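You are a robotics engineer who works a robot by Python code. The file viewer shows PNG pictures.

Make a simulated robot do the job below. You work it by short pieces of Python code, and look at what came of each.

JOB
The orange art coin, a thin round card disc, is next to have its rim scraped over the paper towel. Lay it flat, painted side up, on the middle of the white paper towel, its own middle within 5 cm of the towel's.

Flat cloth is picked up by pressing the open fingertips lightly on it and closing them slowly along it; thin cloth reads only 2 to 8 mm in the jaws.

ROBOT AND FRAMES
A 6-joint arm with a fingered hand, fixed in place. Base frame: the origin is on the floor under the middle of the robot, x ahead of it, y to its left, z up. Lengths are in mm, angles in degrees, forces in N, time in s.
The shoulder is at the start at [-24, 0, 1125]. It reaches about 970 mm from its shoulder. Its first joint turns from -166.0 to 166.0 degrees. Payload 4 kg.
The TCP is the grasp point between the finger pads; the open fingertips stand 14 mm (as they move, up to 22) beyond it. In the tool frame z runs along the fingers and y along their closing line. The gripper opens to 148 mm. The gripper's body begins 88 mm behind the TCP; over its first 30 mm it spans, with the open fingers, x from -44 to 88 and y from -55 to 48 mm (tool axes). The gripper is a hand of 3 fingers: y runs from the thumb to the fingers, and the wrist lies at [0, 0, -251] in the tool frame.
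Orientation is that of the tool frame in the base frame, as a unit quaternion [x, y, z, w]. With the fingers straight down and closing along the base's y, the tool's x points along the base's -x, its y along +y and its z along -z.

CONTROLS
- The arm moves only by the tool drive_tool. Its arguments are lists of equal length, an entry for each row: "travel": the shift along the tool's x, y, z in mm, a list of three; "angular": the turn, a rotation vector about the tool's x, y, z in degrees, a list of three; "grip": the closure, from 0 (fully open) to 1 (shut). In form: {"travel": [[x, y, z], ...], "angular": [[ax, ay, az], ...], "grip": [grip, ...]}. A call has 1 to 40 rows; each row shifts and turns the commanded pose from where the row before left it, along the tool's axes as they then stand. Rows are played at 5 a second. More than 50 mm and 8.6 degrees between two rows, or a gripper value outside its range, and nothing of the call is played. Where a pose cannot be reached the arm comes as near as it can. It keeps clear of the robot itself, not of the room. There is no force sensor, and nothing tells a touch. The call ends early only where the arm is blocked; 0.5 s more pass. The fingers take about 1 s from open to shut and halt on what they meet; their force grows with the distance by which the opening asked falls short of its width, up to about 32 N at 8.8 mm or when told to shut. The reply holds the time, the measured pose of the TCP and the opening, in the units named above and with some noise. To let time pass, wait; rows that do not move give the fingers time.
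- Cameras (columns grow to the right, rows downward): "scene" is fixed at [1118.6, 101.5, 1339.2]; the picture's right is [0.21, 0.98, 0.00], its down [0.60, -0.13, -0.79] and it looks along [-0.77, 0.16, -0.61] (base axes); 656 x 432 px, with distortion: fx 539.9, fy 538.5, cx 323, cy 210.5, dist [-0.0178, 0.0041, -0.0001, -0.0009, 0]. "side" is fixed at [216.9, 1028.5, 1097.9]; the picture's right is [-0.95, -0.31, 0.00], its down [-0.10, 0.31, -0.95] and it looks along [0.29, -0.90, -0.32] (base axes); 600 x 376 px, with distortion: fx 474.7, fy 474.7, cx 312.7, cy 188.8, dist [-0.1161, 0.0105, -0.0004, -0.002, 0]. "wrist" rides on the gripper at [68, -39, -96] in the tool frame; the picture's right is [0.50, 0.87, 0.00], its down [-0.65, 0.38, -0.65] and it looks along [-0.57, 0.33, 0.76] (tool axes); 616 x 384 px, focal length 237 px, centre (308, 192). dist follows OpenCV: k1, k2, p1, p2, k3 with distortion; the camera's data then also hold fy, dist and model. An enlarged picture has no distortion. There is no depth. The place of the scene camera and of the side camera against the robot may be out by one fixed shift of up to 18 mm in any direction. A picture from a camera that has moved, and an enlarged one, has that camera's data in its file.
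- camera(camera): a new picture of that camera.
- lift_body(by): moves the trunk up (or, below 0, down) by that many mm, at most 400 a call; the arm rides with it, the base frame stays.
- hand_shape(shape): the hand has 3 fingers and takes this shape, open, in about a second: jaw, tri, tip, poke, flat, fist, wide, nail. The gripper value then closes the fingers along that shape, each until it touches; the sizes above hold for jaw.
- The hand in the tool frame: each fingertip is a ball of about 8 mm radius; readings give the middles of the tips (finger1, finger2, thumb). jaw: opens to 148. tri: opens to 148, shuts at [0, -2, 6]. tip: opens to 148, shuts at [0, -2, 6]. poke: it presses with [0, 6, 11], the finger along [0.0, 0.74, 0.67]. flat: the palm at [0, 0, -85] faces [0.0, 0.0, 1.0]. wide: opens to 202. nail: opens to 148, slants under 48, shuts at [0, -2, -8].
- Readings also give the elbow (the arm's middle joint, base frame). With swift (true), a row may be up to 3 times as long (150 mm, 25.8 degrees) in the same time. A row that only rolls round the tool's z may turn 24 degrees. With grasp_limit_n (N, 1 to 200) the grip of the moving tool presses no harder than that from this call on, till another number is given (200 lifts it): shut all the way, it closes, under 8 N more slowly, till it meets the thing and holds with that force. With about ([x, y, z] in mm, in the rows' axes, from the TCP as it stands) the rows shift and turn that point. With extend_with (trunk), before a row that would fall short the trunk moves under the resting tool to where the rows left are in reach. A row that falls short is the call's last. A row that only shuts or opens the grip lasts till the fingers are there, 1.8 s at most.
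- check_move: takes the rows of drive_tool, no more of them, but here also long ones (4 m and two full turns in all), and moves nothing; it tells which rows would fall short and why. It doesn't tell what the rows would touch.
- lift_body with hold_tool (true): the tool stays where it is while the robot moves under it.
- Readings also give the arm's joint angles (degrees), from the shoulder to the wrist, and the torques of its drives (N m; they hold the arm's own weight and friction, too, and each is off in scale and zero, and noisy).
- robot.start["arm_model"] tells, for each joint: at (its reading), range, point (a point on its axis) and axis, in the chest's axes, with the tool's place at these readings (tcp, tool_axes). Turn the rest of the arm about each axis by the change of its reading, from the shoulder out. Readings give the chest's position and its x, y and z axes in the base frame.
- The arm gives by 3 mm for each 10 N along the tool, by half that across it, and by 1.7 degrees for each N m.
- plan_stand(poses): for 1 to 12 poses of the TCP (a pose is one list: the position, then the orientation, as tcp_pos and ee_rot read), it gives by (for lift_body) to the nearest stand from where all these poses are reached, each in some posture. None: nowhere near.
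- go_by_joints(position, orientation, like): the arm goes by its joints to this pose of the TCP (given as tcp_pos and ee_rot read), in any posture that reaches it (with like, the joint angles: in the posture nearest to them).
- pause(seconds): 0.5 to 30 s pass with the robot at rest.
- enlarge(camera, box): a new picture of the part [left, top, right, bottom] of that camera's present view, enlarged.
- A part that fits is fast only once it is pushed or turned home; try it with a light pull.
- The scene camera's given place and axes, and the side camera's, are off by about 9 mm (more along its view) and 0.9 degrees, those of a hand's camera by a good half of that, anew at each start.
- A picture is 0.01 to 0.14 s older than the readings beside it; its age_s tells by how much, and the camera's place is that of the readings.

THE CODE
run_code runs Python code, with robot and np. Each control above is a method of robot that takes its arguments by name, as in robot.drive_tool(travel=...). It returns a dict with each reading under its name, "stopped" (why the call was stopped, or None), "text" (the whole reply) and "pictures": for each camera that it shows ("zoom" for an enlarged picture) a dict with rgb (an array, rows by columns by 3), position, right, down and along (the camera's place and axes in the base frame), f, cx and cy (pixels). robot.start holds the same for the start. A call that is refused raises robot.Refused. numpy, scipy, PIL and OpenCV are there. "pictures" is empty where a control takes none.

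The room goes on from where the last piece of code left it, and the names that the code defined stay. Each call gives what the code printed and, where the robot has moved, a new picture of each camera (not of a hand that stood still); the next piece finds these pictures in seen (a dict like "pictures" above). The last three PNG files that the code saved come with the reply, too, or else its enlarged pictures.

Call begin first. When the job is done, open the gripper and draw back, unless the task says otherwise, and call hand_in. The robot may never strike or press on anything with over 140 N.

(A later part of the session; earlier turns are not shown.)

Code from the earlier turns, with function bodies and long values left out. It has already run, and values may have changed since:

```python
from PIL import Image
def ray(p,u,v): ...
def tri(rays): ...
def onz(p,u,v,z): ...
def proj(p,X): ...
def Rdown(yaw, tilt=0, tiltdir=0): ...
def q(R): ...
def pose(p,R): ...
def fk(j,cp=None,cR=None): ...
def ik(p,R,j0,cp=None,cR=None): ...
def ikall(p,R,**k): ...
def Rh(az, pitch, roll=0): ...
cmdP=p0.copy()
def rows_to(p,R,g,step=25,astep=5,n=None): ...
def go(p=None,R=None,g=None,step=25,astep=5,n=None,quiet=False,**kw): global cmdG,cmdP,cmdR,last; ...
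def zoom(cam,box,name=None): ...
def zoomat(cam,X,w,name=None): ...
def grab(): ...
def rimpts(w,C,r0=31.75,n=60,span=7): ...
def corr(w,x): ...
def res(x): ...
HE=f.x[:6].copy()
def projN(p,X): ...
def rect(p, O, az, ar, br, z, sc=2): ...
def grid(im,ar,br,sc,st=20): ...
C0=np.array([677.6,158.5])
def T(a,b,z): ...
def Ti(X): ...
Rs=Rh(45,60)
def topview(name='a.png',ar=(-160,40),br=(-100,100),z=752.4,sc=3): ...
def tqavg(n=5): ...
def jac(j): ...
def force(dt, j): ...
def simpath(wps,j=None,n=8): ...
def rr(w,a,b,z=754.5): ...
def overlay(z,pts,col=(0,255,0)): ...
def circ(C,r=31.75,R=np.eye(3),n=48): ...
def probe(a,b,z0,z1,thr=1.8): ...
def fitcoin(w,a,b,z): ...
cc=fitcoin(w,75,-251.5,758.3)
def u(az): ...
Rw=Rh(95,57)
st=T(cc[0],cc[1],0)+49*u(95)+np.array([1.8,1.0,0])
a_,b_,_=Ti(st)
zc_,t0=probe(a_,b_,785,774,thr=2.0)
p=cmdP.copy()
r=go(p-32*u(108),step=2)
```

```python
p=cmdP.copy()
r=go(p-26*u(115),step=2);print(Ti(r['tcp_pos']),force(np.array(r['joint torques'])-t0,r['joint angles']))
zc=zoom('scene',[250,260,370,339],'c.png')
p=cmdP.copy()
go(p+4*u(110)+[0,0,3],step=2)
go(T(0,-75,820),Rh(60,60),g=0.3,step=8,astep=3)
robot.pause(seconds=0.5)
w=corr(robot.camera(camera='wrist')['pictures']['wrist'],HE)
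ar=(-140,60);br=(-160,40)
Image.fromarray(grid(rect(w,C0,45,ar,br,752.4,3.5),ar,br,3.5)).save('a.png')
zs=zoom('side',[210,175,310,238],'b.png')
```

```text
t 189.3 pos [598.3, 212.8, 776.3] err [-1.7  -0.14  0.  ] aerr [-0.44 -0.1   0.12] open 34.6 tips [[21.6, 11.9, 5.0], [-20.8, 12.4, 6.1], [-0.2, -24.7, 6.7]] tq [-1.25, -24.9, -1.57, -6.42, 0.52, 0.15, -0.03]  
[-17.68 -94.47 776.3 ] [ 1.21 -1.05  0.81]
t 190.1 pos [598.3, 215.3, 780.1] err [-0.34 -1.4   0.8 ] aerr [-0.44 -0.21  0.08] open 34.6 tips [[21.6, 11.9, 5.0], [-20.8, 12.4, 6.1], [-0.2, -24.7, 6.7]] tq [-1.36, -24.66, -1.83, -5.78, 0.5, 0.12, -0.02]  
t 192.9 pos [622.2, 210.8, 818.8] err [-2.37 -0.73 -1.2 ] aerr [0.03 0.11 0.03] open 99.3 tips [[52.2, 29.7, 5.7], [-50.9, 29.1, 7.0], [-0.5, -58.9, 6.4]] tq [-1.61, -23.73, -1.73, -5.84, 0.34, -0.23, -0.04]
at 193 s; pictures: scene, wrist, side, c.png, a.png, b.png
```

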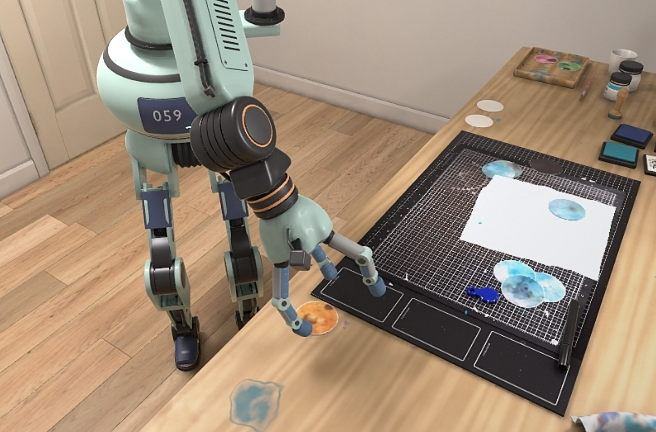

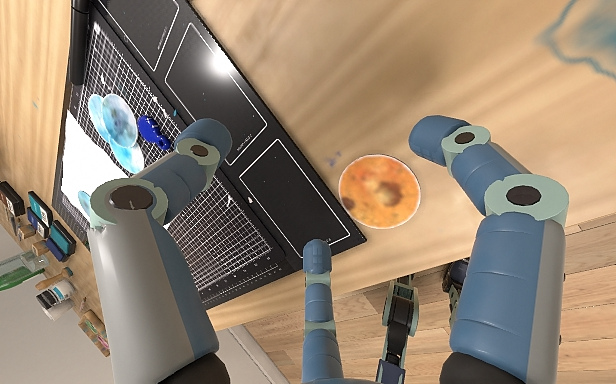

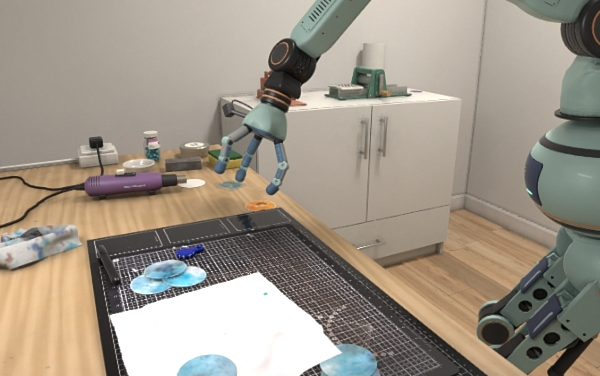

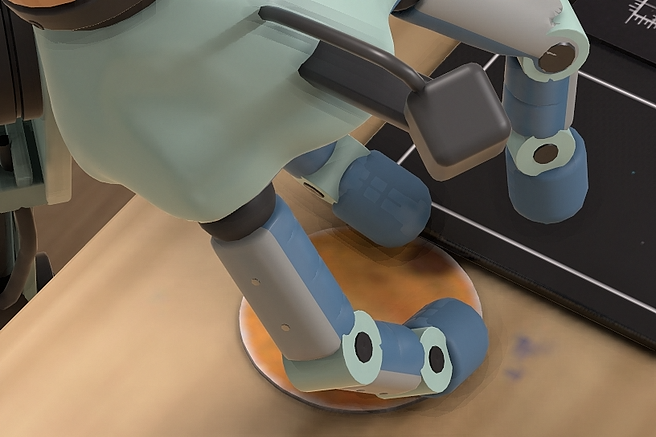

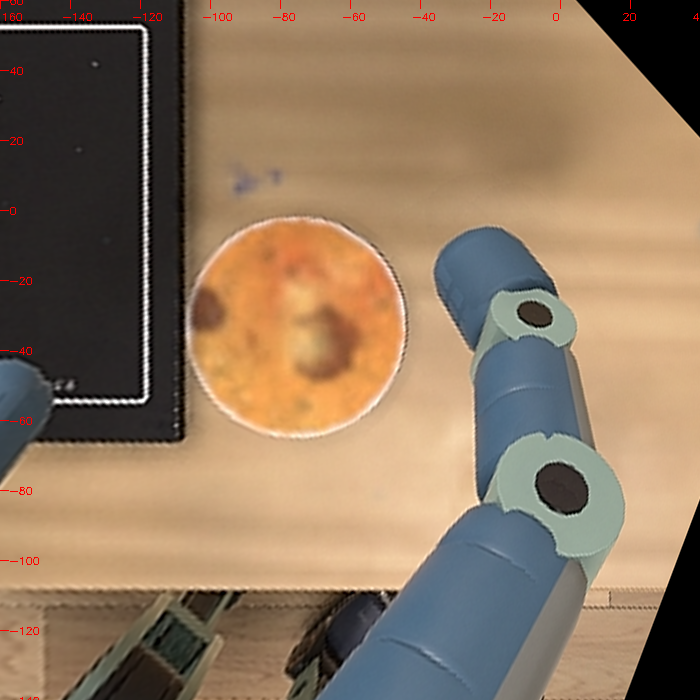

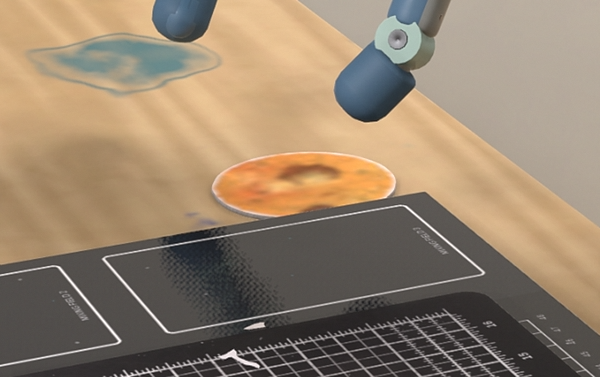

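```python
cc=fitcoin(w,-33.3,-75.2,752.4);print(cc)
go(T(16,-72,795),Rs,g=0.81,step=8,astep=3)
zc_,t0=probe(16,-72,776,765,thr=2.0);print(last['fingertips'])
assert zc_ is not None
r=go(T(-45,-58,zc_+0.3),step=3);print(Ti(r['tcp_pos']),force(np.array(r['joint torques'])-t0,r['joint angles']))
w=topview('c.png',ar=(-150,-10),br=(-130,10),sc=5,z=751.5)
zc=zoomat('scene',cmdP,120,'b.png')
```

```text
[-33.42 -75.71  31.7 ]
t 194.9 pos [636.6, 219.4, 794.2] err [-1.4  -1.33 -0.8 ] aerr [0.1  0.12 0.4 ] open 31.0 tips [[17.8, 10.2, 3.7], [-18.8, 10.1, 5.7], [-0.6, -20.9, 5.3]] tq [-1.57, -24.23, -1.77, -5.55, 0.38, -0.31, -0.08]  
775.0 [ 13.79 -71.77 774.8 ] [-0.44 -0.11  0.35]
774.0 [ 14.78 -73.19 774.1 ] [ 0.08  0.25 -0.05]
773.0 [ 14.21 -72.9  772.  ] [-0.14 -0.02  0.36]
772.0 [ 13.29 -72.12 771.5 ] [-0.57 -0.23  0.34]
771.0 [ 13.79 -71.91 770.5 ] [ 1.11  0.33 -0.48]
770.0 [ 13.65 -71.91 770.2 ] [-0.18 -0.12  1.82]
769.0 [ 13.51 -72.34 769.1 ] [0.31 0.53 2.64]
[[19.2, 10.9, 5.8], [-18.6, 10.3, 5.9], [0.3, -21.9, 6.4]]
t 204.4 pos [605.3, 166.8, 771.0] err [ 0.53 -0.89  1.7 ] aerr [ 0.28 -0.11  0.46] open 28.0 tips [[19.1, 11.2, 6.3], [-18.7, 12.6, 5.7], [0.3, -21.9, 6.4]] tq [0.02, -19.41, -1.72, -3.22, 0.11, -0.24, -0.07]  
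[-45.25 -56.99 771.  ] [ 2.08 -0.73  6.58]
at 204 s; pictures: scene, wrist, side, c.png, b.png
```

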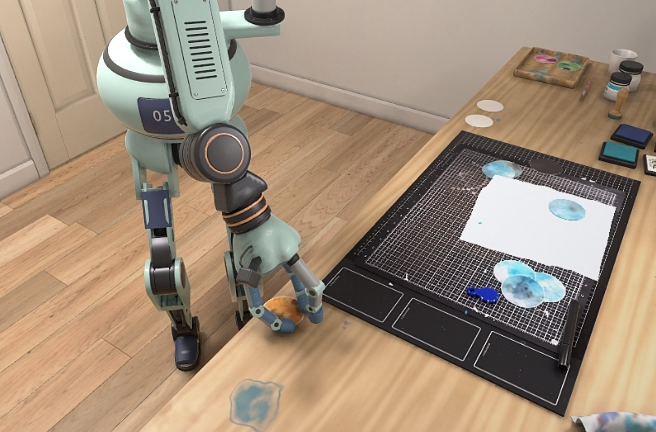

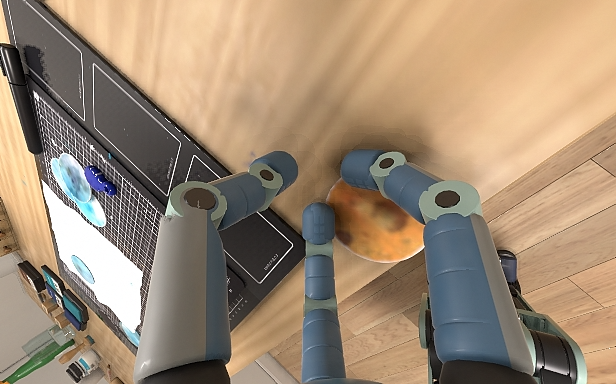

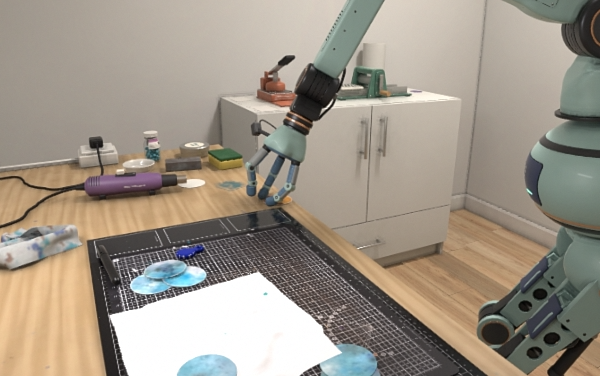

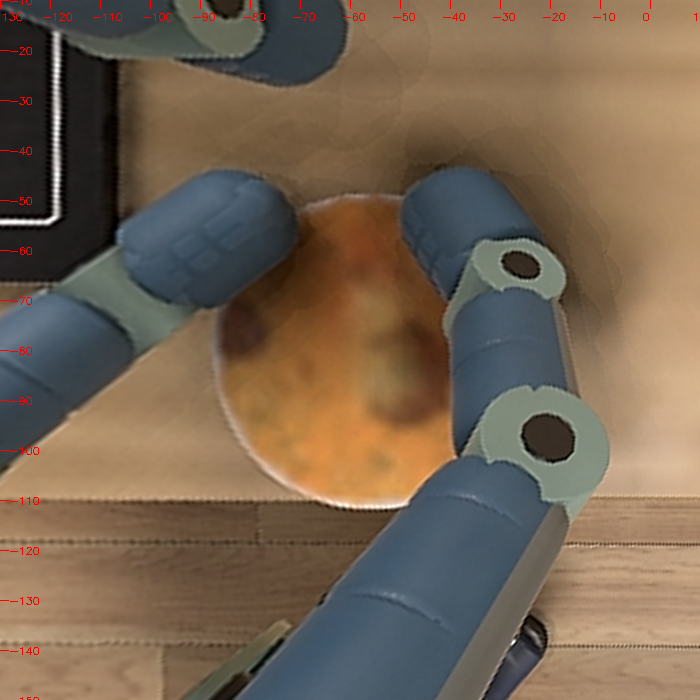

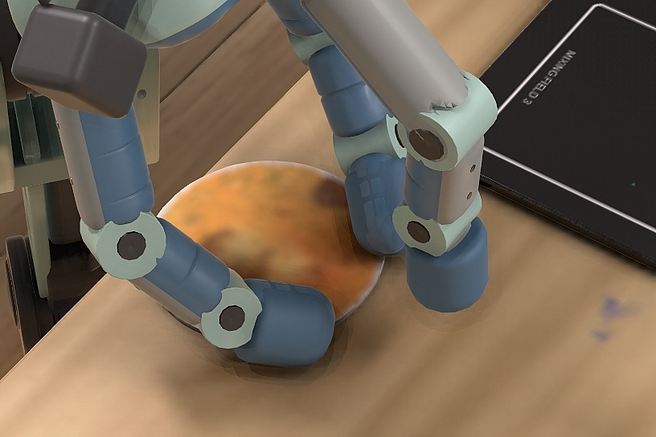

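```python
r=go(T(-65,-57,769.8),step=2);print(Ti(r['tcp_pos']))
w=topview('c.png',ar=(-150,-60),br=(-110,-10),sc=8,z=751.5)
```

```text
t 207.1 pos [591.3, 150.5, 770.9] err [-0.03 -2.34  1.1 ] aerr [ 0.14 -0.17  0.42] open 27.4 tips [[19.1, 11.2, 6.3], [-19.1, 10.8, 6.5], [0.3, -21.9, 6.4]] tq [-0.58, -20.47, -1.7, -3.36, 0.03, -0.19, -0.01]  
[-66.68 -55.37 770.9 ]
at 207 s; pictures: scene, wrist, side, c.png
```

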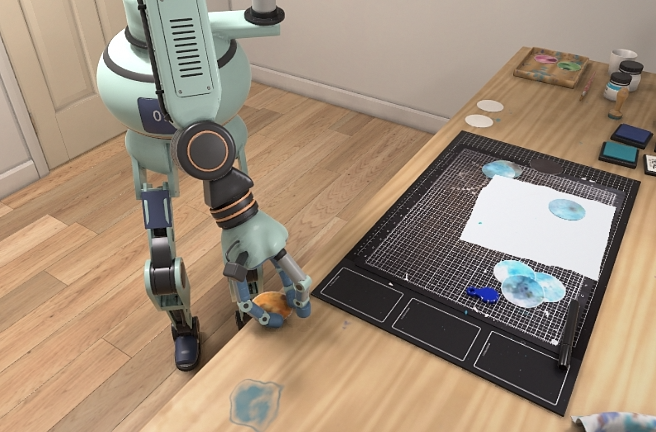

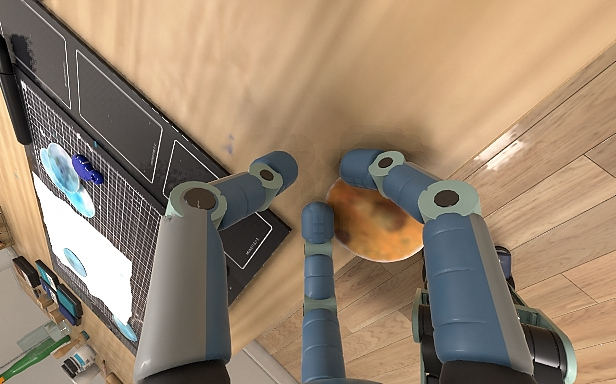

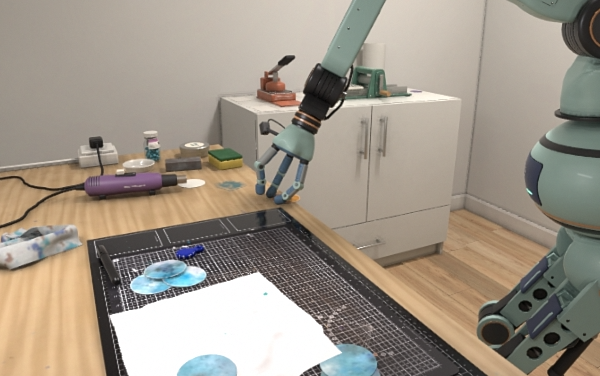

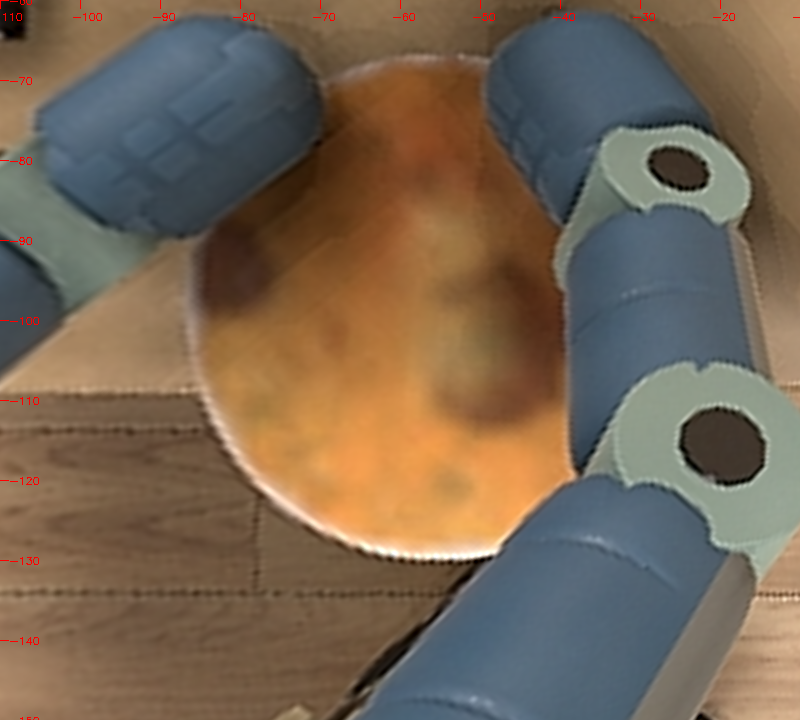

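```python
r=go(T(-70.5,-57,769.8),step=1);print(Ti(r['tcp_pos']))
w=topview('c.png',ar=(-150,-60),br=(-110,-10),sc=8,z=751.5)
```

```text
t 208.7 pos [586.6, 147.8, 770.7] err [-0.84 -1.15  0.9 ] aerr [ 0.28 -0.11  0.46] open 27.9 tips [[19.1, 11.2, 6.3], [-19.1, 10.8, 6.5], [0.3, -21.9, 6.4]] tq [-0.36, -19.86, -1.75, -2.97, 0.05, -0.26, -0.05]  
[-71.91 -56.78 770.7 ]
at 209 s; pictures: scene, wrist, side, c.png
```

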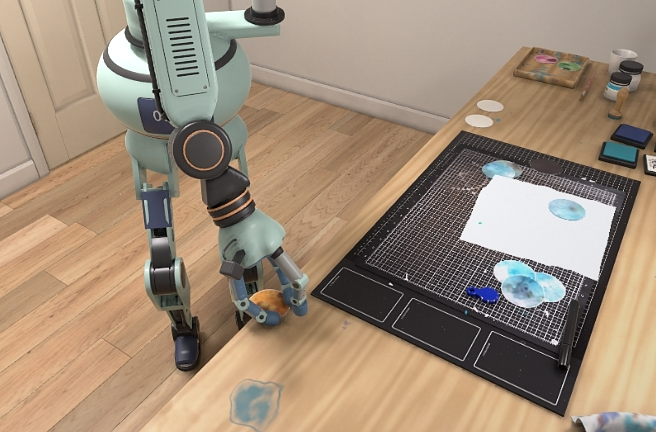

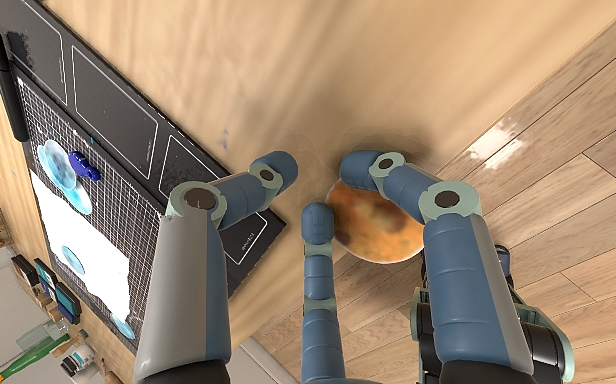

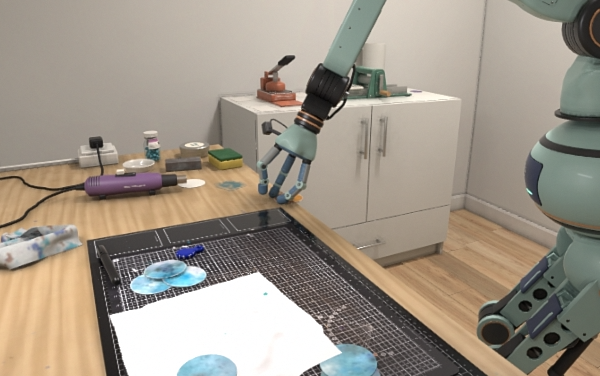

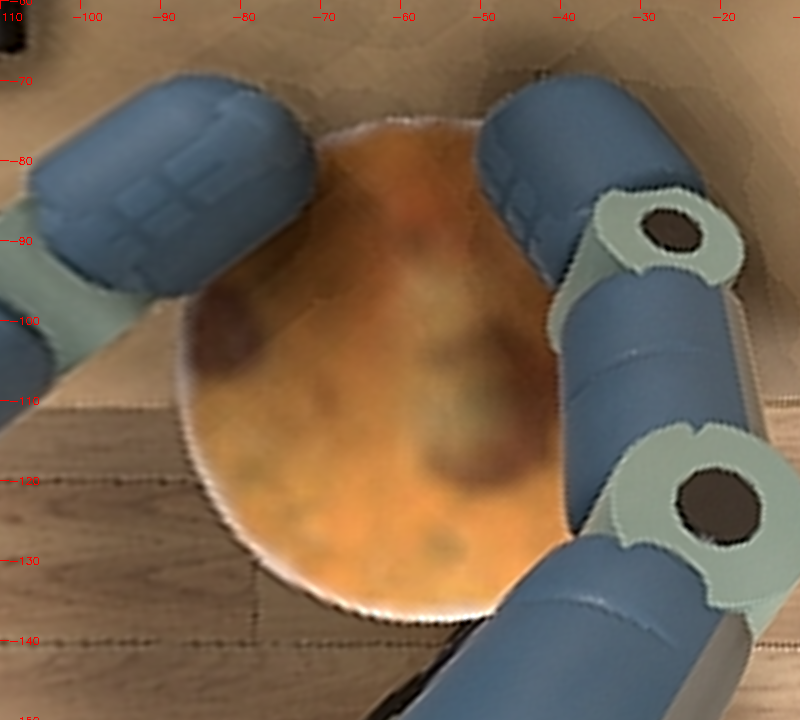

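```python
r=go(T(-63,-57,771),step=1.2)
r=go(T(-56,-57,800),step=5)
r=go(T(-110,-57,830),g=0.4,step=12)
robot.pause(seconds=0.5)
w=topview('b.png',ar=(-150,-60),br=(-110,-10),sc=8,z=751.5)
cc=fitcoin(w,-105.5,-56,752.4);print(cc)
simpath([(T(-195,cc[1],830),Rh(45,25)),(T(-195,cc[1],790),Rh(45,0)),(T(-125,cc[1],750),Rh(45,0))])
go(T(-195,cc[1],830),Rh(45,25),g=0.6,step=12,astep=3)
go(T(-195,cc[1],790),Rh(45,0),g=0.7,step=12,astep=4)
go(T(-175,cc[1],750),step=10)
r=go(T(-150,cc[1],750),step=6);print(Ti(r['tcp_pos']))
z=zoom('wrist',[215,110,425,241],'a.png')
```

```text
t 210.6 pos [592.0, 151.1, 771.2] err [-0.75 -3.16  0.2 ] aerr [-0.14  0.04  0.08] open 28.7 tips [[20.9, 11.5, 5.6], [-19.1, 10.8, 6.5], [0.3, -21.9, 6.4]] tq [-1.33, -22.33, -1.58, -4.48, 0.36, -0.01, -0.06]  
t 212.3 pos [595.1, 158.1, 798.6] err [-2.6  -1.11 -1.4 ] aerr [-0.14  0.04  0.08] open 28.7 tips [[18.8, 11.0, 5.9], [-19.5, 11.1, 6.1], [0.3, -21.9, 6.4]] tq [-1.2, -21.77, -1.89, -5.22, 0.27, 0.05, -0.03]  
t 213.8 pos [558.0, 119.5, 830.2] err [-1.51 -1.52  0.2 ] aerr [-0.03 -0.06 -0.18] open 87.9 tips [[45.1, 26.2, 6.0], [-45.5, 25.4, 6.2], [0.0, -52.3, 5.1]] tq [-1.19, -20.39, -1.81, -4.89, 0.25, 0.21, -0.05]  
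[-105.51  -56.81   31.64]
[499.54  60.79 830.  ] j [ 14.  52.   0. 121. 120.  67.   1.] maxstep 18.3 err 0.0 J5 99.0 122.0 J6 23.0 67.0
[499.54  60.79 790.  ] j [ 17.  75.   0. 106. 118.  96.  -6.] maxstep 4.0 err 0.0 J5 118.0 120.0 J6 71.0 96.0
[549.04 110.28 750.  ] j [  9.  81.   0.  93. 127.  92.  -1.] maxstep 1.7 err 0.0 J5 119.0 127.0 J6 92.0 95.0
t 217.2 pos [499.1, 57.6, 830.2] err [-0.44 -3.19  0.2 ] aerr [-0.22  0.11  0.14] open 59.7 tips [[31.9, 18.2, 5.9], [-31.0, 18.9, 5.0], [-0.5, -37.2, 5.8]] tq [-0.41, -18.84, -1.76, -2.07, 0.08, 0.93, -0.03]  
t 219.0 pos [498.3, 59.7, 790.1] err [-1.24 -1.09  0.1 ] aerr [-0.01  0.18  0.46] open 45.5 tips [[26.0, 14.5, 5.4], [-26.0, 14.5, 4.3], [0.7, -30.2, 5.6]] tq [-0.24, -20.38, -1.73, -0.69, 0.1, 1.01, -0.05]  
t 220.5 pos [511.8, 73.2, 749.9] err [-1.88 -1.73 -0.1 ] aerr [0.06 0.15 0.28] open 45.5 tips [[26.0, 14.5, 5.4], [-26.0, 14.5, 4.3], [0.7, -30.2, 5.6]] tq [-0.4, -20.81, -1.88, -0.77, 0.14, 0.88, -0.02]  
t 222.0 pos [530.3, 89.5, 751.4] err [-1.06 -3.11  1.4 ] aerr [0.06 0.15 0.28] open 45.5 tips [[26.0, 14.5, 5.4], [-26.0, 14.5, 4.3], [0.7, -30.2, 5.6]] tq [-0.02, -20.31, -1.55, -1.44, 0.0, 0.88, -0.02]  
[-152.95  -55.37  751.4 ]
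at 222 s; pictures: scene, wrist, side, b.png, a.png
```

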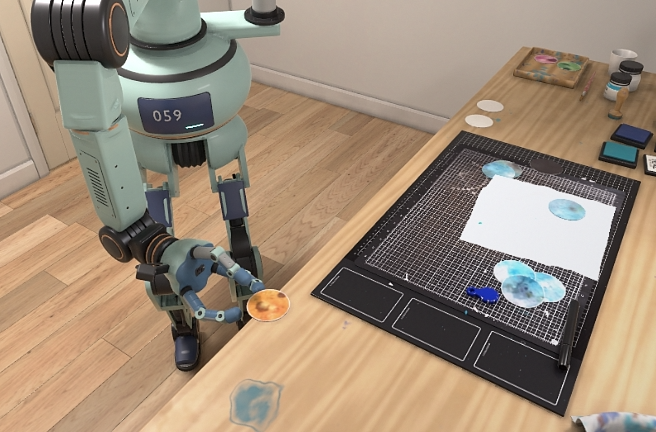

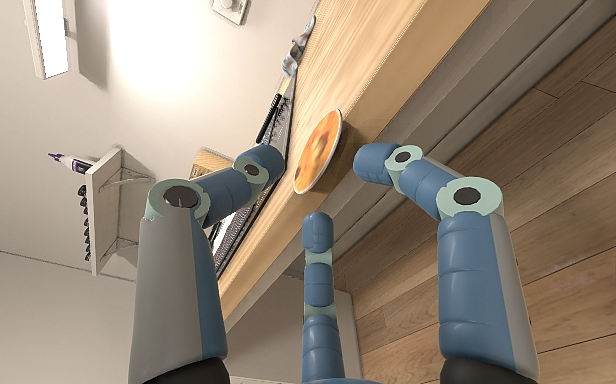

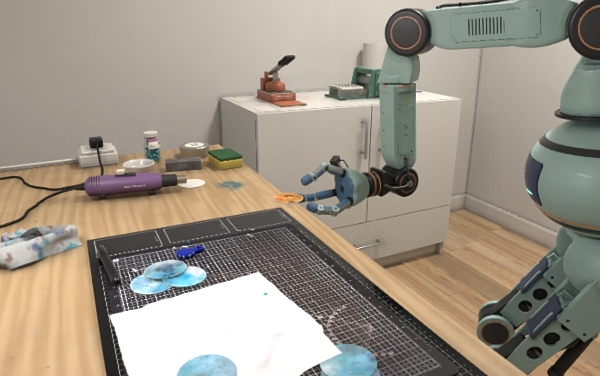

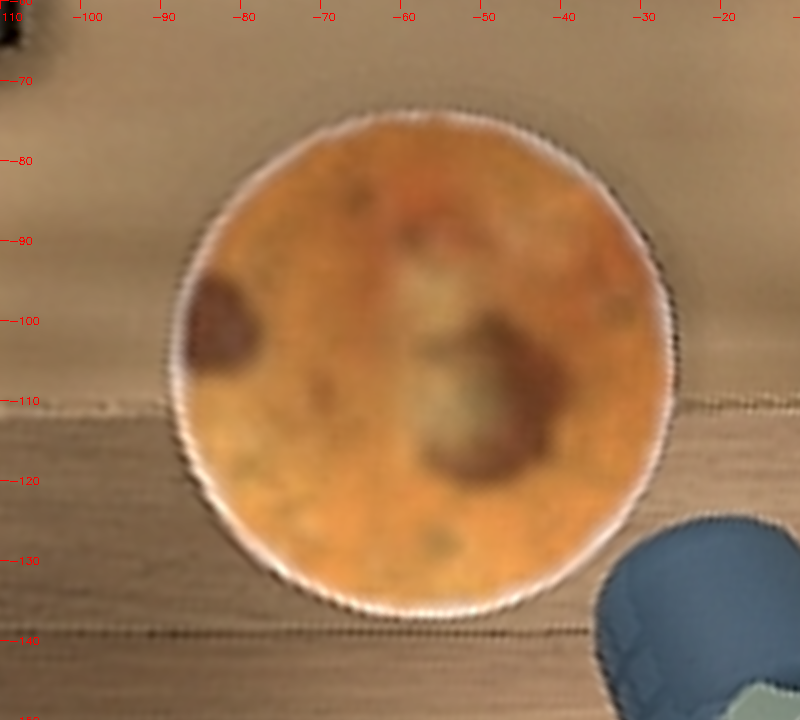

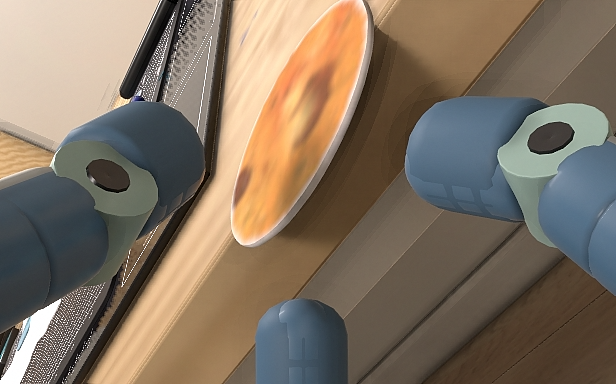

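```python
b0=cc[1]-0.7
r=go(T(-132,b0,749.3),step=4);print(Ti(r['tcp_pos']))
r=go(g=0.8,n=4)
t0,_,r=tqavg(3)
for a in np.arange(-129,-118.9,1.0):
    r=go(T(a,b0,749.3),quiet=True);r=robot.pause(seconds=0.5);F=force(np.array(r['joint torques'])-t0,r['joint angles'])
    print(a,Ti(r['tcp_pos']),F,r['fingertips'])
    if F[0]<-1.6: break
z=zoom('wrist',[215,110,425,241],'a.png')
zs=zoom('side',[250,160,350,223],'b.png');zc=zoom('scene',[200,260,310,332],'c.png')
```

```text
t 223.2 pos [542.3, 103.9, 750.2] err [-1.29 -1.93  0.9 ] aerr [0.06 0.15 0.28] open 45.5 tips [[26.0, 14.5, 5.4], [-26.0, 14.5, 4.3], [0.7, -30.2, 5.6]] tq [-0.8, -21.61, -1.68, -1.5, 0.17, 1.01, -0.11]  
[-134.28  -57.06  750.2 ]
t 224.9 pos [541.9, 104.1, 750.2] err [-1.69 -1.73  0.9 ] aerr [0.06 0.15 0.28] open 27.1 tips [[18.8, 11.0, 6.4], [-18.8, 10.8, 5.5], [0.2, -21.9, 6.4]] tq [-0.44, -21.1, -1.82, -1.77, 0.09, 0.95, -0.09]  
-129.0 [-132.09  -55.44  749.6 ] [-0.16  0.19  0.  ] [[19.4, 10.4, 5.9], [-19.6, 10.4, 6.5], [0.1, -23.3, 5.8]]
-128.0 [-128.76  -55.93  748.4 ] [-0.25  0.11 -0.06] [[19.4, 10.4, 5.9], [-19.6, 10.4, 6.5], [0.1, -23.3, 5.8]]
-127.0 [-129.05  -55.79  749.2 ] [-0.02 -0.16  0.01] [[19.4, 10.4, 5.9], [-19.6, 10.4, 6.5], [0.1, -23.3, 5.8]]
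-126.0 [-129.05  -55.79  749.2 ] [-0.42  0.04 -0.05] [[19.4, 10.4, 5.9], [-19.6, 10.4, 6.5], [0.1, -23.3, 5.8]]
-125.0 [-127.21  -55.37  749.9 ] [-0.35 -0.16  0.35] [[19.4, 10.4, 5.9], [-19.6, 10.4, 6.5], [0.1, -23.3, 5.8]]
-124.0 [-126.36  -55.51  750.  ] [-1.25  0.59 -0.44] [[19.4, 10.4, 5.9], [-19.6, 10.4, 6.5], [0.1, -23.3, 5.8]]
-123.0 [-126.08  -55.51  750.  ] [-3.06  0.52 -0.55] [[19.4, 10.4, 5.9], [-19.6, 10.4, 6.5], [0.1, -23.3, 5.8]]
at 233 s; pictures: scene, wrist, side, a.png, b.png, c.png
```

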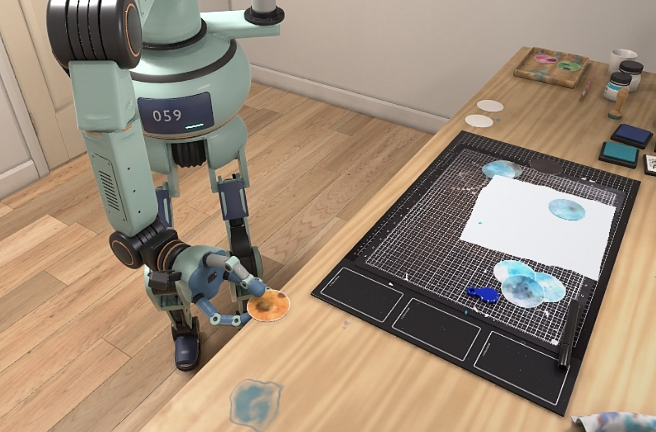

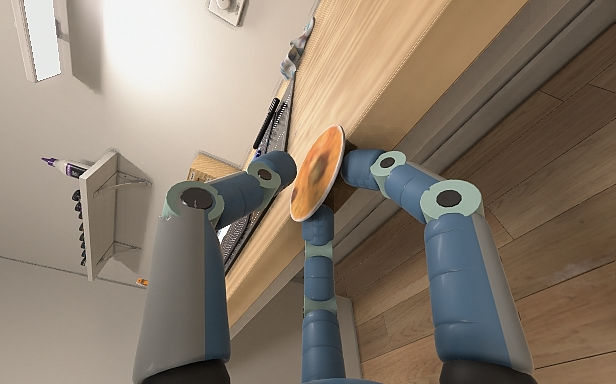

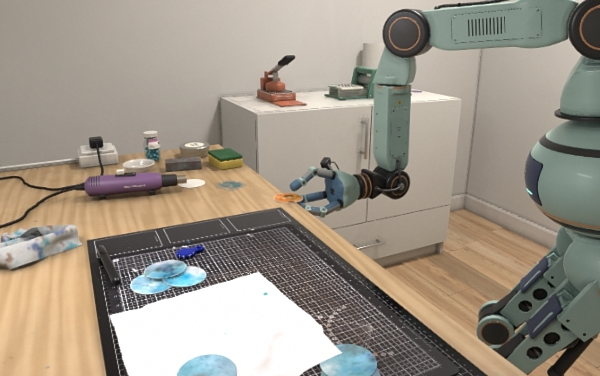

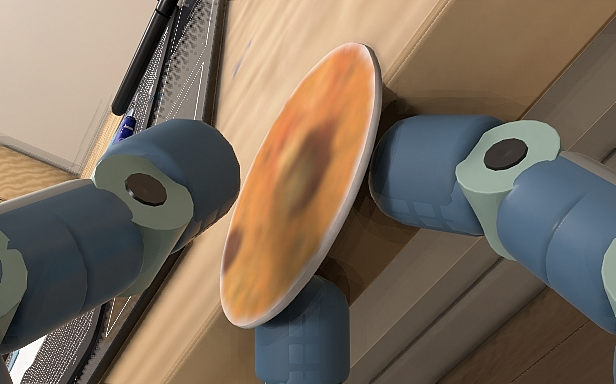

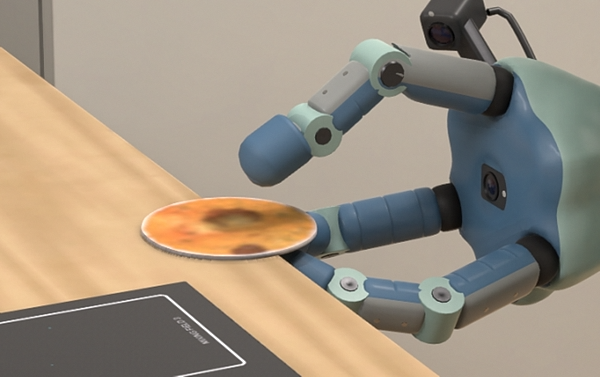

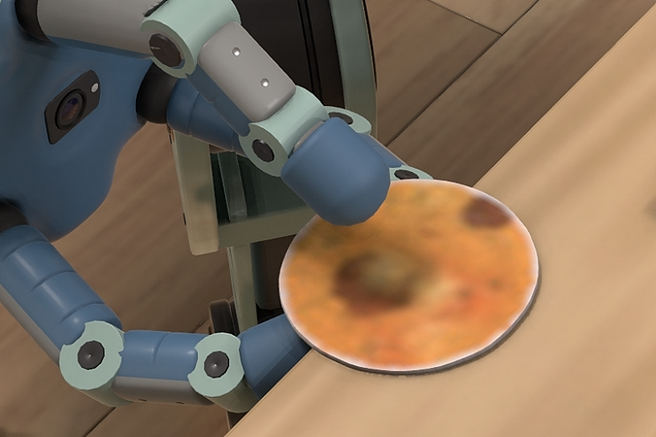

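```python
r=go(T(-124.6,b0,749.3))
for g_ in (0.85,0.89,0.925):
    r=go(g=g_,n=1);r=robot.pause(seconds=0.7);print('   ',g_,r['opening'],r['fingertips'])
z=zoom('wrist',[215,110,425,241],'a.png')
r=go(g=0.96,n=1);r=robot.pause(seconds=0.7);print('   ',r['opening'],r['fingertips'])
z=zoom('wrist',[215,110,425,241],'b.png')
zs=zoom('side',[250,160,350,223],'c.png')
```

```text
t 233.8 pos [547.9, 110.3, 748.0] err [-0.93 -0.76 -1.3 ] aerr [-0.01  0.18  0.25] open 30.7 tips [[19.4, 10.4, 5.9], [-19.6, 10.4, 6.5], [0.1, -23.3, 5.8]] tq [-0.77, -20.76, -1.56, -1.89, -0.02, 1.05, -0.03]  
t 234.9 pos [547.8, 110.2, 747.9] err [-1.03 -0.86 -1.4 ] aerr [0.02 0.26 0.54] open 20.7 tips [[14.9, 9.2, 6.4], [-14.6, 8.9, 6.0], [0.1, -20.1, 6.0]] tq [-0.43, -21.14, -1.88, -1.67, 0.12, 0.95, -0.03]  
    0.85 23.0 [[16.3, 9.5, 5.7], [-16.7, 9.7, 6.2], [1.0, -19.0, 6.3]]
t 236.8 pos [547.8, 110.2, 747.9] err [-1.03 -0.86 -1.4 ] aerr [0.02 0.26 0.54] open 16.9 tips [[12.0, 6.9, 4.4], [-10.6, 7.1, 4.7], [-1.0, -15.3, 4.3]] tq [-0.37, -21.15, -1.64, -1.73, 0.11, 0.94, -0.07]  
    0.89 17.2 [[14.7, 8.2, 5.3], [-13.4, 7.1, 5.4], [0.5, -15.6, 5.5]]
t 238.8 pos [547.8, 110.2, 748.0] err [-1.03 -0.86 -1.3 ] aerr [0.02 0.26 0.54] open 12.8 tips [[6.7, 3.8, 1.8], [-6.9, 4.7, 2.4], [0.1, -9.8, 4.7]] tq [-0.27, -21.0, -1.86, -1.9, 0.11, 0.95, -0.08]  
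    0.925 12.1 [[8.1, 4.8, 4.2], [-8.4, 5.0, 3.8], [-0.5, -11.5, 4.9]]
t 240.3 pos [547.8, 110.1, 748.0] err [-1.03 -0.96 -1.3 ] aerr [0.02 0.26 0.54] open 9.3 tips [[6.4, 4.1, 2.4], [-5.6, 4.0, 3.5], [-0.6, -8.9, 3.9]] tq [-0.43, -21.02, -1.49, -1.6, 0.12, 0.93, -0.07]  
    8.6 [[6.4, 4.1, 2.4], [-5.6, 4.0, 3.5], [0.5, -9.4, 3.8]]
at 241 s; pictures: scene, wrist, side, a.png, b.png, c.png
```

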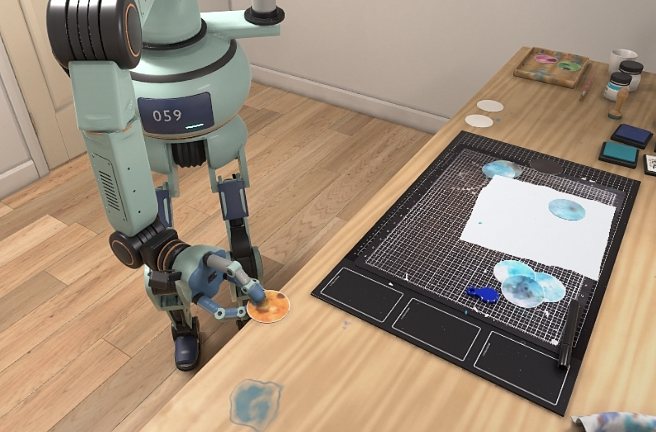

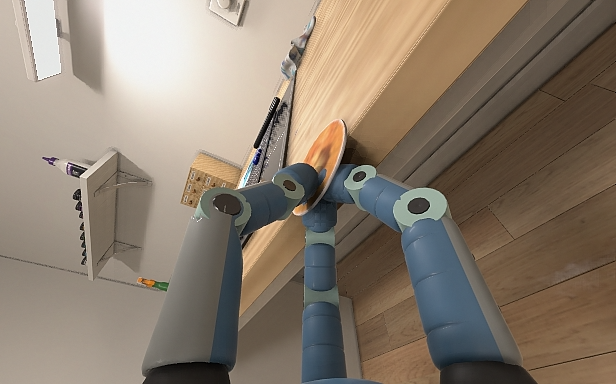

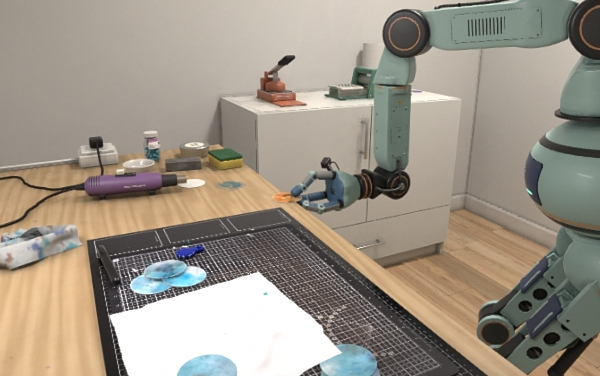

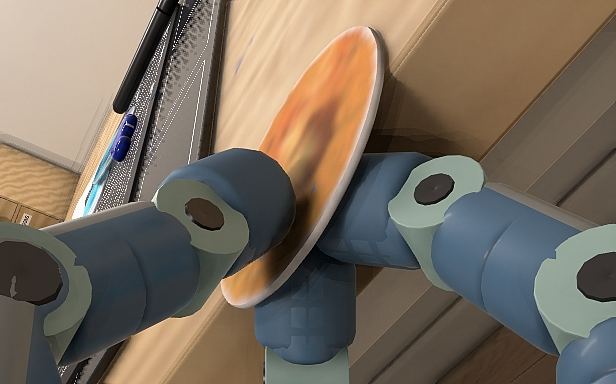

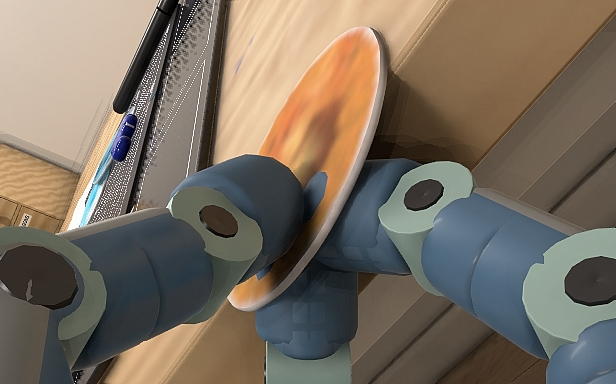

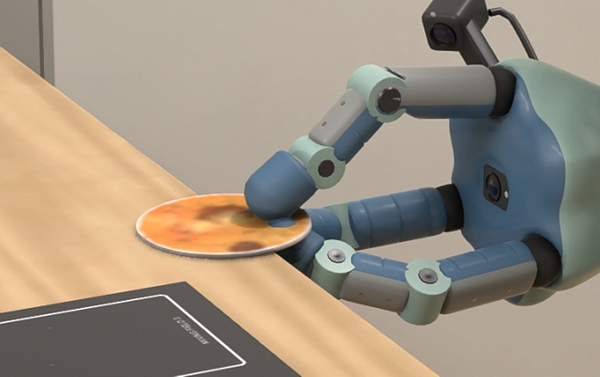

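```python
r=go(T(-124.6,b0,750.3))
r=go(T(-135,b0,750.3),step=1.5);print(Ti(r['tcp_pos']))
zs=zoom('side',[250,160,350,223],'a.png')
r=go(g=0.915,n=2);r=robot.pause(seconds=0.8);print('   ',r['opening'],r['fingertips'],Ti(r['tcp_pos']))
zs=zoom('side',[250,160,350,223],'b.png')
z=zoom('wrist',[215,110,425,241],'c.png')
```

```text
t 241.6 pos [548.9, 106.8, 749.5] err [ 0.07 -4.26 -0.8 ] aerr [0.02 0.26 0.54] open 8.4 tips [[6.4, 4.1, 2.4], [-5.6, 4.0, 3.5], [0.5, -9.4, 3.8]] tq [-0.41, -21.28, -1.69, -1.55, 0.02, 0.91, -0.06]  
t 243.5 pos [541.2, 101.5, 749.8] err [-0.27 -2.21 -0.5 ] aerr [0.02 0.26 0.54] open 7.4 tips [[5.7, 3.8, 4.2], [-6.1, 4.3, 3.7], [-0.3, -9.2, 5.1]] tq [-0.54, -20.92, -1.75, -1.9, 0.1, 0.95, -0.06]  
[-136.75  -56.14  749.8 ]
t 244.2 pos [541.3, 101.4, 749.8] err [-0.17 -2.31 -0.5 ] aerr [0.02 0.26 0.54] open 11.0 tips [[7.0, 5.3, 4.1], [-8.0, 5.8, 4.3], [0.6, -12.6, 5.4]] tq [-0.47, -21.07, -1.89, -1.73, 0.09, 0.98, -0.09]  
    11.1 [[7.0, 5.3, 4.1], [-8.0, 5.8, 4.3], [0.6, -12.6, 5.4]] [-136.75  -56.    749.8 ]
at 245 s; pictures: scene, wrist, side, a.png, b.png, c.png
```

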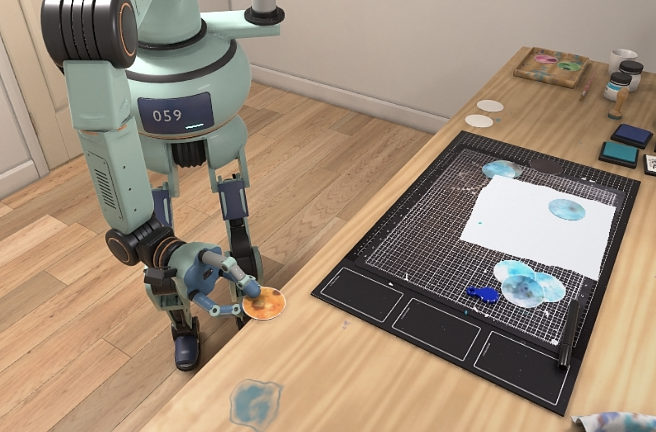

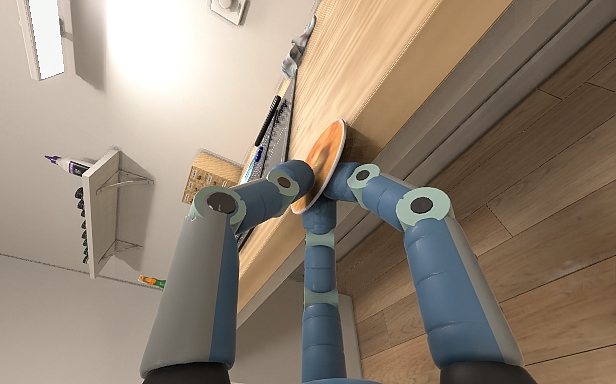

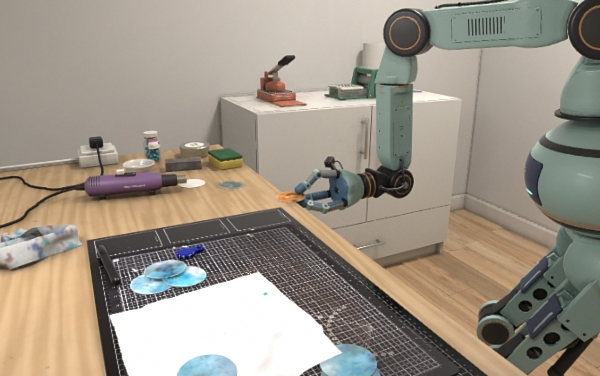

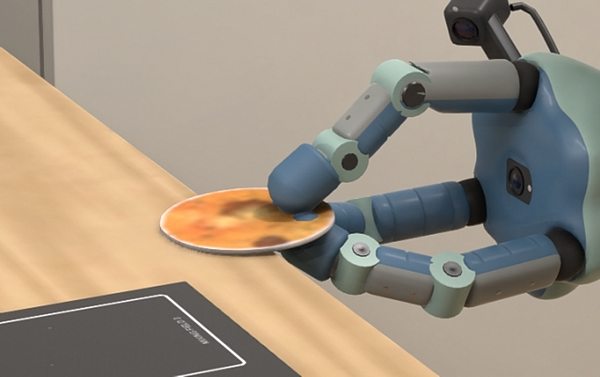

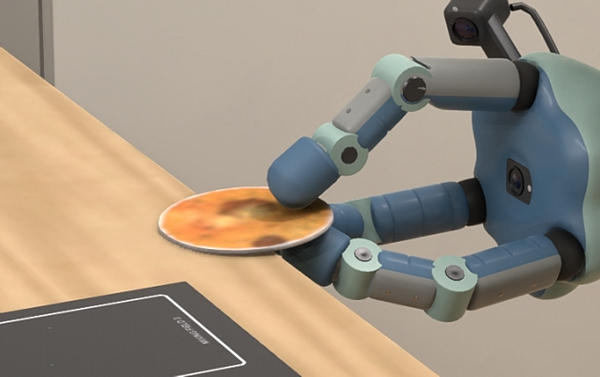

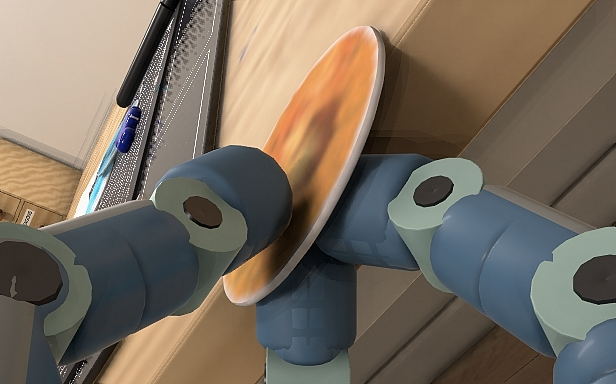

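```python
r=go(g=0.875,n=2);r=robot.pause(seconds=0.5);print('   ',r['opening'],r['fingertips'])
r=go(T(-135,b0,748.8));r=robot.pause(seconds=0.5)
zs=zoom('side',[250,160,350,223],'a.png')
r=go(T(-130,b0,748.8),step=1);print(Ti(r['tcp_pos']))
zs=zoom('side',[250,160,350,223],'b.png')
z=zoom('wrist',[215,110,425,241],'c.png')
```

```text
t 246.1 pos [541.2, 101.4, 749.8] err [-0.27 -2.31 -0.5 ] aerr [0.02 0.26 0.54] open 17.8 tips [[13.8, 8.2, 5.9], [-14.8, 8.2, 5.4], [-0.1, -17.5, 5.8]] tq [-0.41, -20.94, -1.63, -1.59, 0.08, 0.94, -0.03]  
    18.2 [[15.2, 8.4, 5.6], [-14.9, 9.0, 6.0], [-0.1, -17.5, 5.8]]
t 247.3 pos [540.4, 100.8, 748.5] err [-1.07 -2.91 -0.3 ] aerr [0.02 0.26 0.54] open 18.2 tips [[15.2, 8.4, 5.6], [-14.9, 9.0, 6.0], [-0.1, -17.5, 5.8]] tq [-0.58, -20.74, -1.78, -1.59, 0.18, 0.98, -0.09]  
t 249.1 pos [543.4, 104.0, 747.8] err [-1.61 -3.24 -1.  ] aerr [0.02 0.26 0.54] open 18.2 tips [[15.2, 8.4, 5.6], [-14.9, 9.0, 6.0], [-0.1, -17.5, 5.8]] tq [-0.57, -20.74, -1.73, -1.54, 0.07, 0.91, -0.02]  
[-133.43  -56.36  747.8 ]
at 249 s; pictures: scene, wrist, side, a.png, b.png, c.png
```

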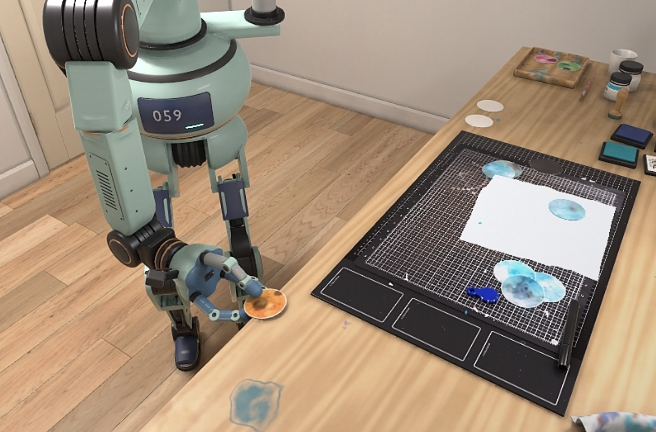

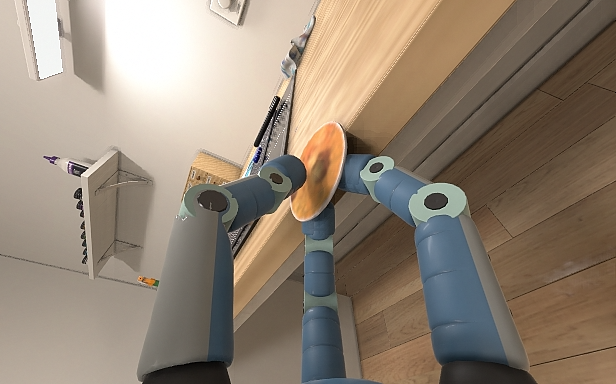

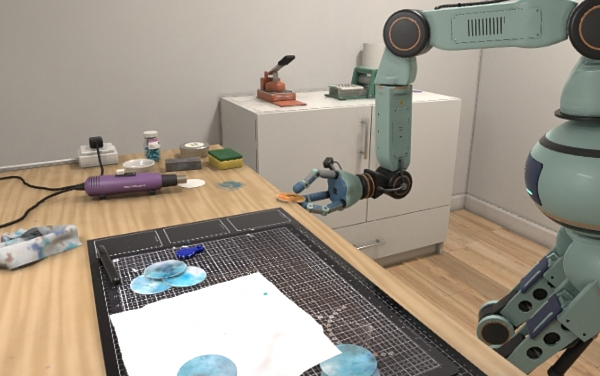

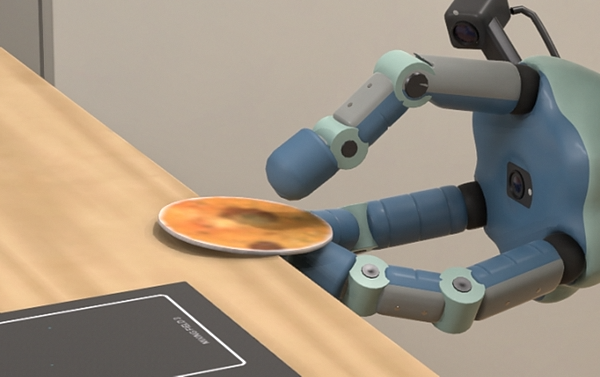

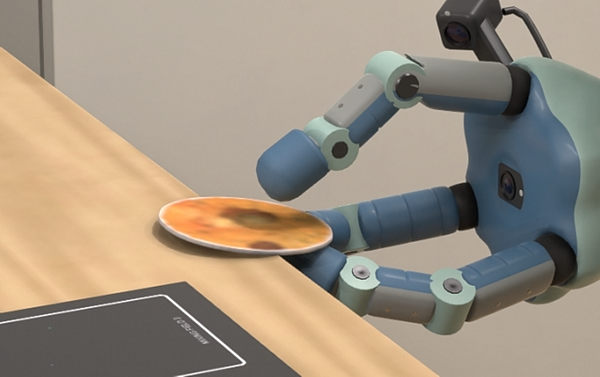

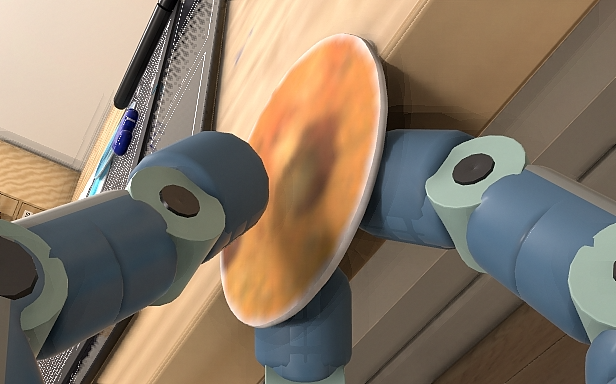

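```python
r=go(T(-130,b0,750.2))
r=go(T(-124.3,b0,750.2),step=1);print(Ti(r['tcp_pos']))
zs=zoom('side',[250,160,350,223],'a.png')
r=go(T(-124.3,b0,749.8),g=0.955,n=4);r=robot.pause(seconds=0.8);print('   ',r['opening'],r['fingertips'],Ti(r['tcp_pos']))
zs=zoom('side',[250,160,350,223],'b.png')
z=zoom('wrist',[215,110,425,241],'c.png')
```

```text
t 249.6 pos [544.0, 105.2, 749.1] err [-1.01 -2.04 -1.1 ] aerr [0.02 0.26 0.54] open 18.2 tips [[15.2, 8.4, 5.6], [-14.9, 9.0, 6.0], [-0.1, -17.5, 5.8]] tq [-0.57, -21.3, -1.66, -1.36, 0.19, 0.91, -0.07]  
t 251.0 pos [547.7, 107.8, 749.8] err [-1.34 -3.47 -0.4 ] aerr [0.02 0.26 0.39] open 18.2 tips [[15.2, 8.4, 5.6], [-14.9, 9.0, 6.0], [-0.1, -17.5, 5.8]] tq [-0.57, -21.68, -1.62, -1.83, 0.16, 0.92, -0.04]  
[-127.7  -56.   749.8]
t 252.5 pos [548.0, 110.0, 748.7] err [-1.04 -1.27 -1.1 ] aerr [0.12 0.3  0.28] open 12.9 tips [[5.2, 5.1, 1.3], [-5.5, 4.3, 2.4], [-0.7, -7.9, 2.7]] tq [0.08, -21.41, -2.02, -1.7, 0.04, 1.06, -0.1]  
    12.2 [[5.2, 5.1, 1.3], [-5.5, 4.3, 2.4], [-0.7, -7.9, 2.7]] [-126.15  -57.13  748.9 ]
at 253 s; pictures: scene, wrist, side, a.png, b.png, c.png
```

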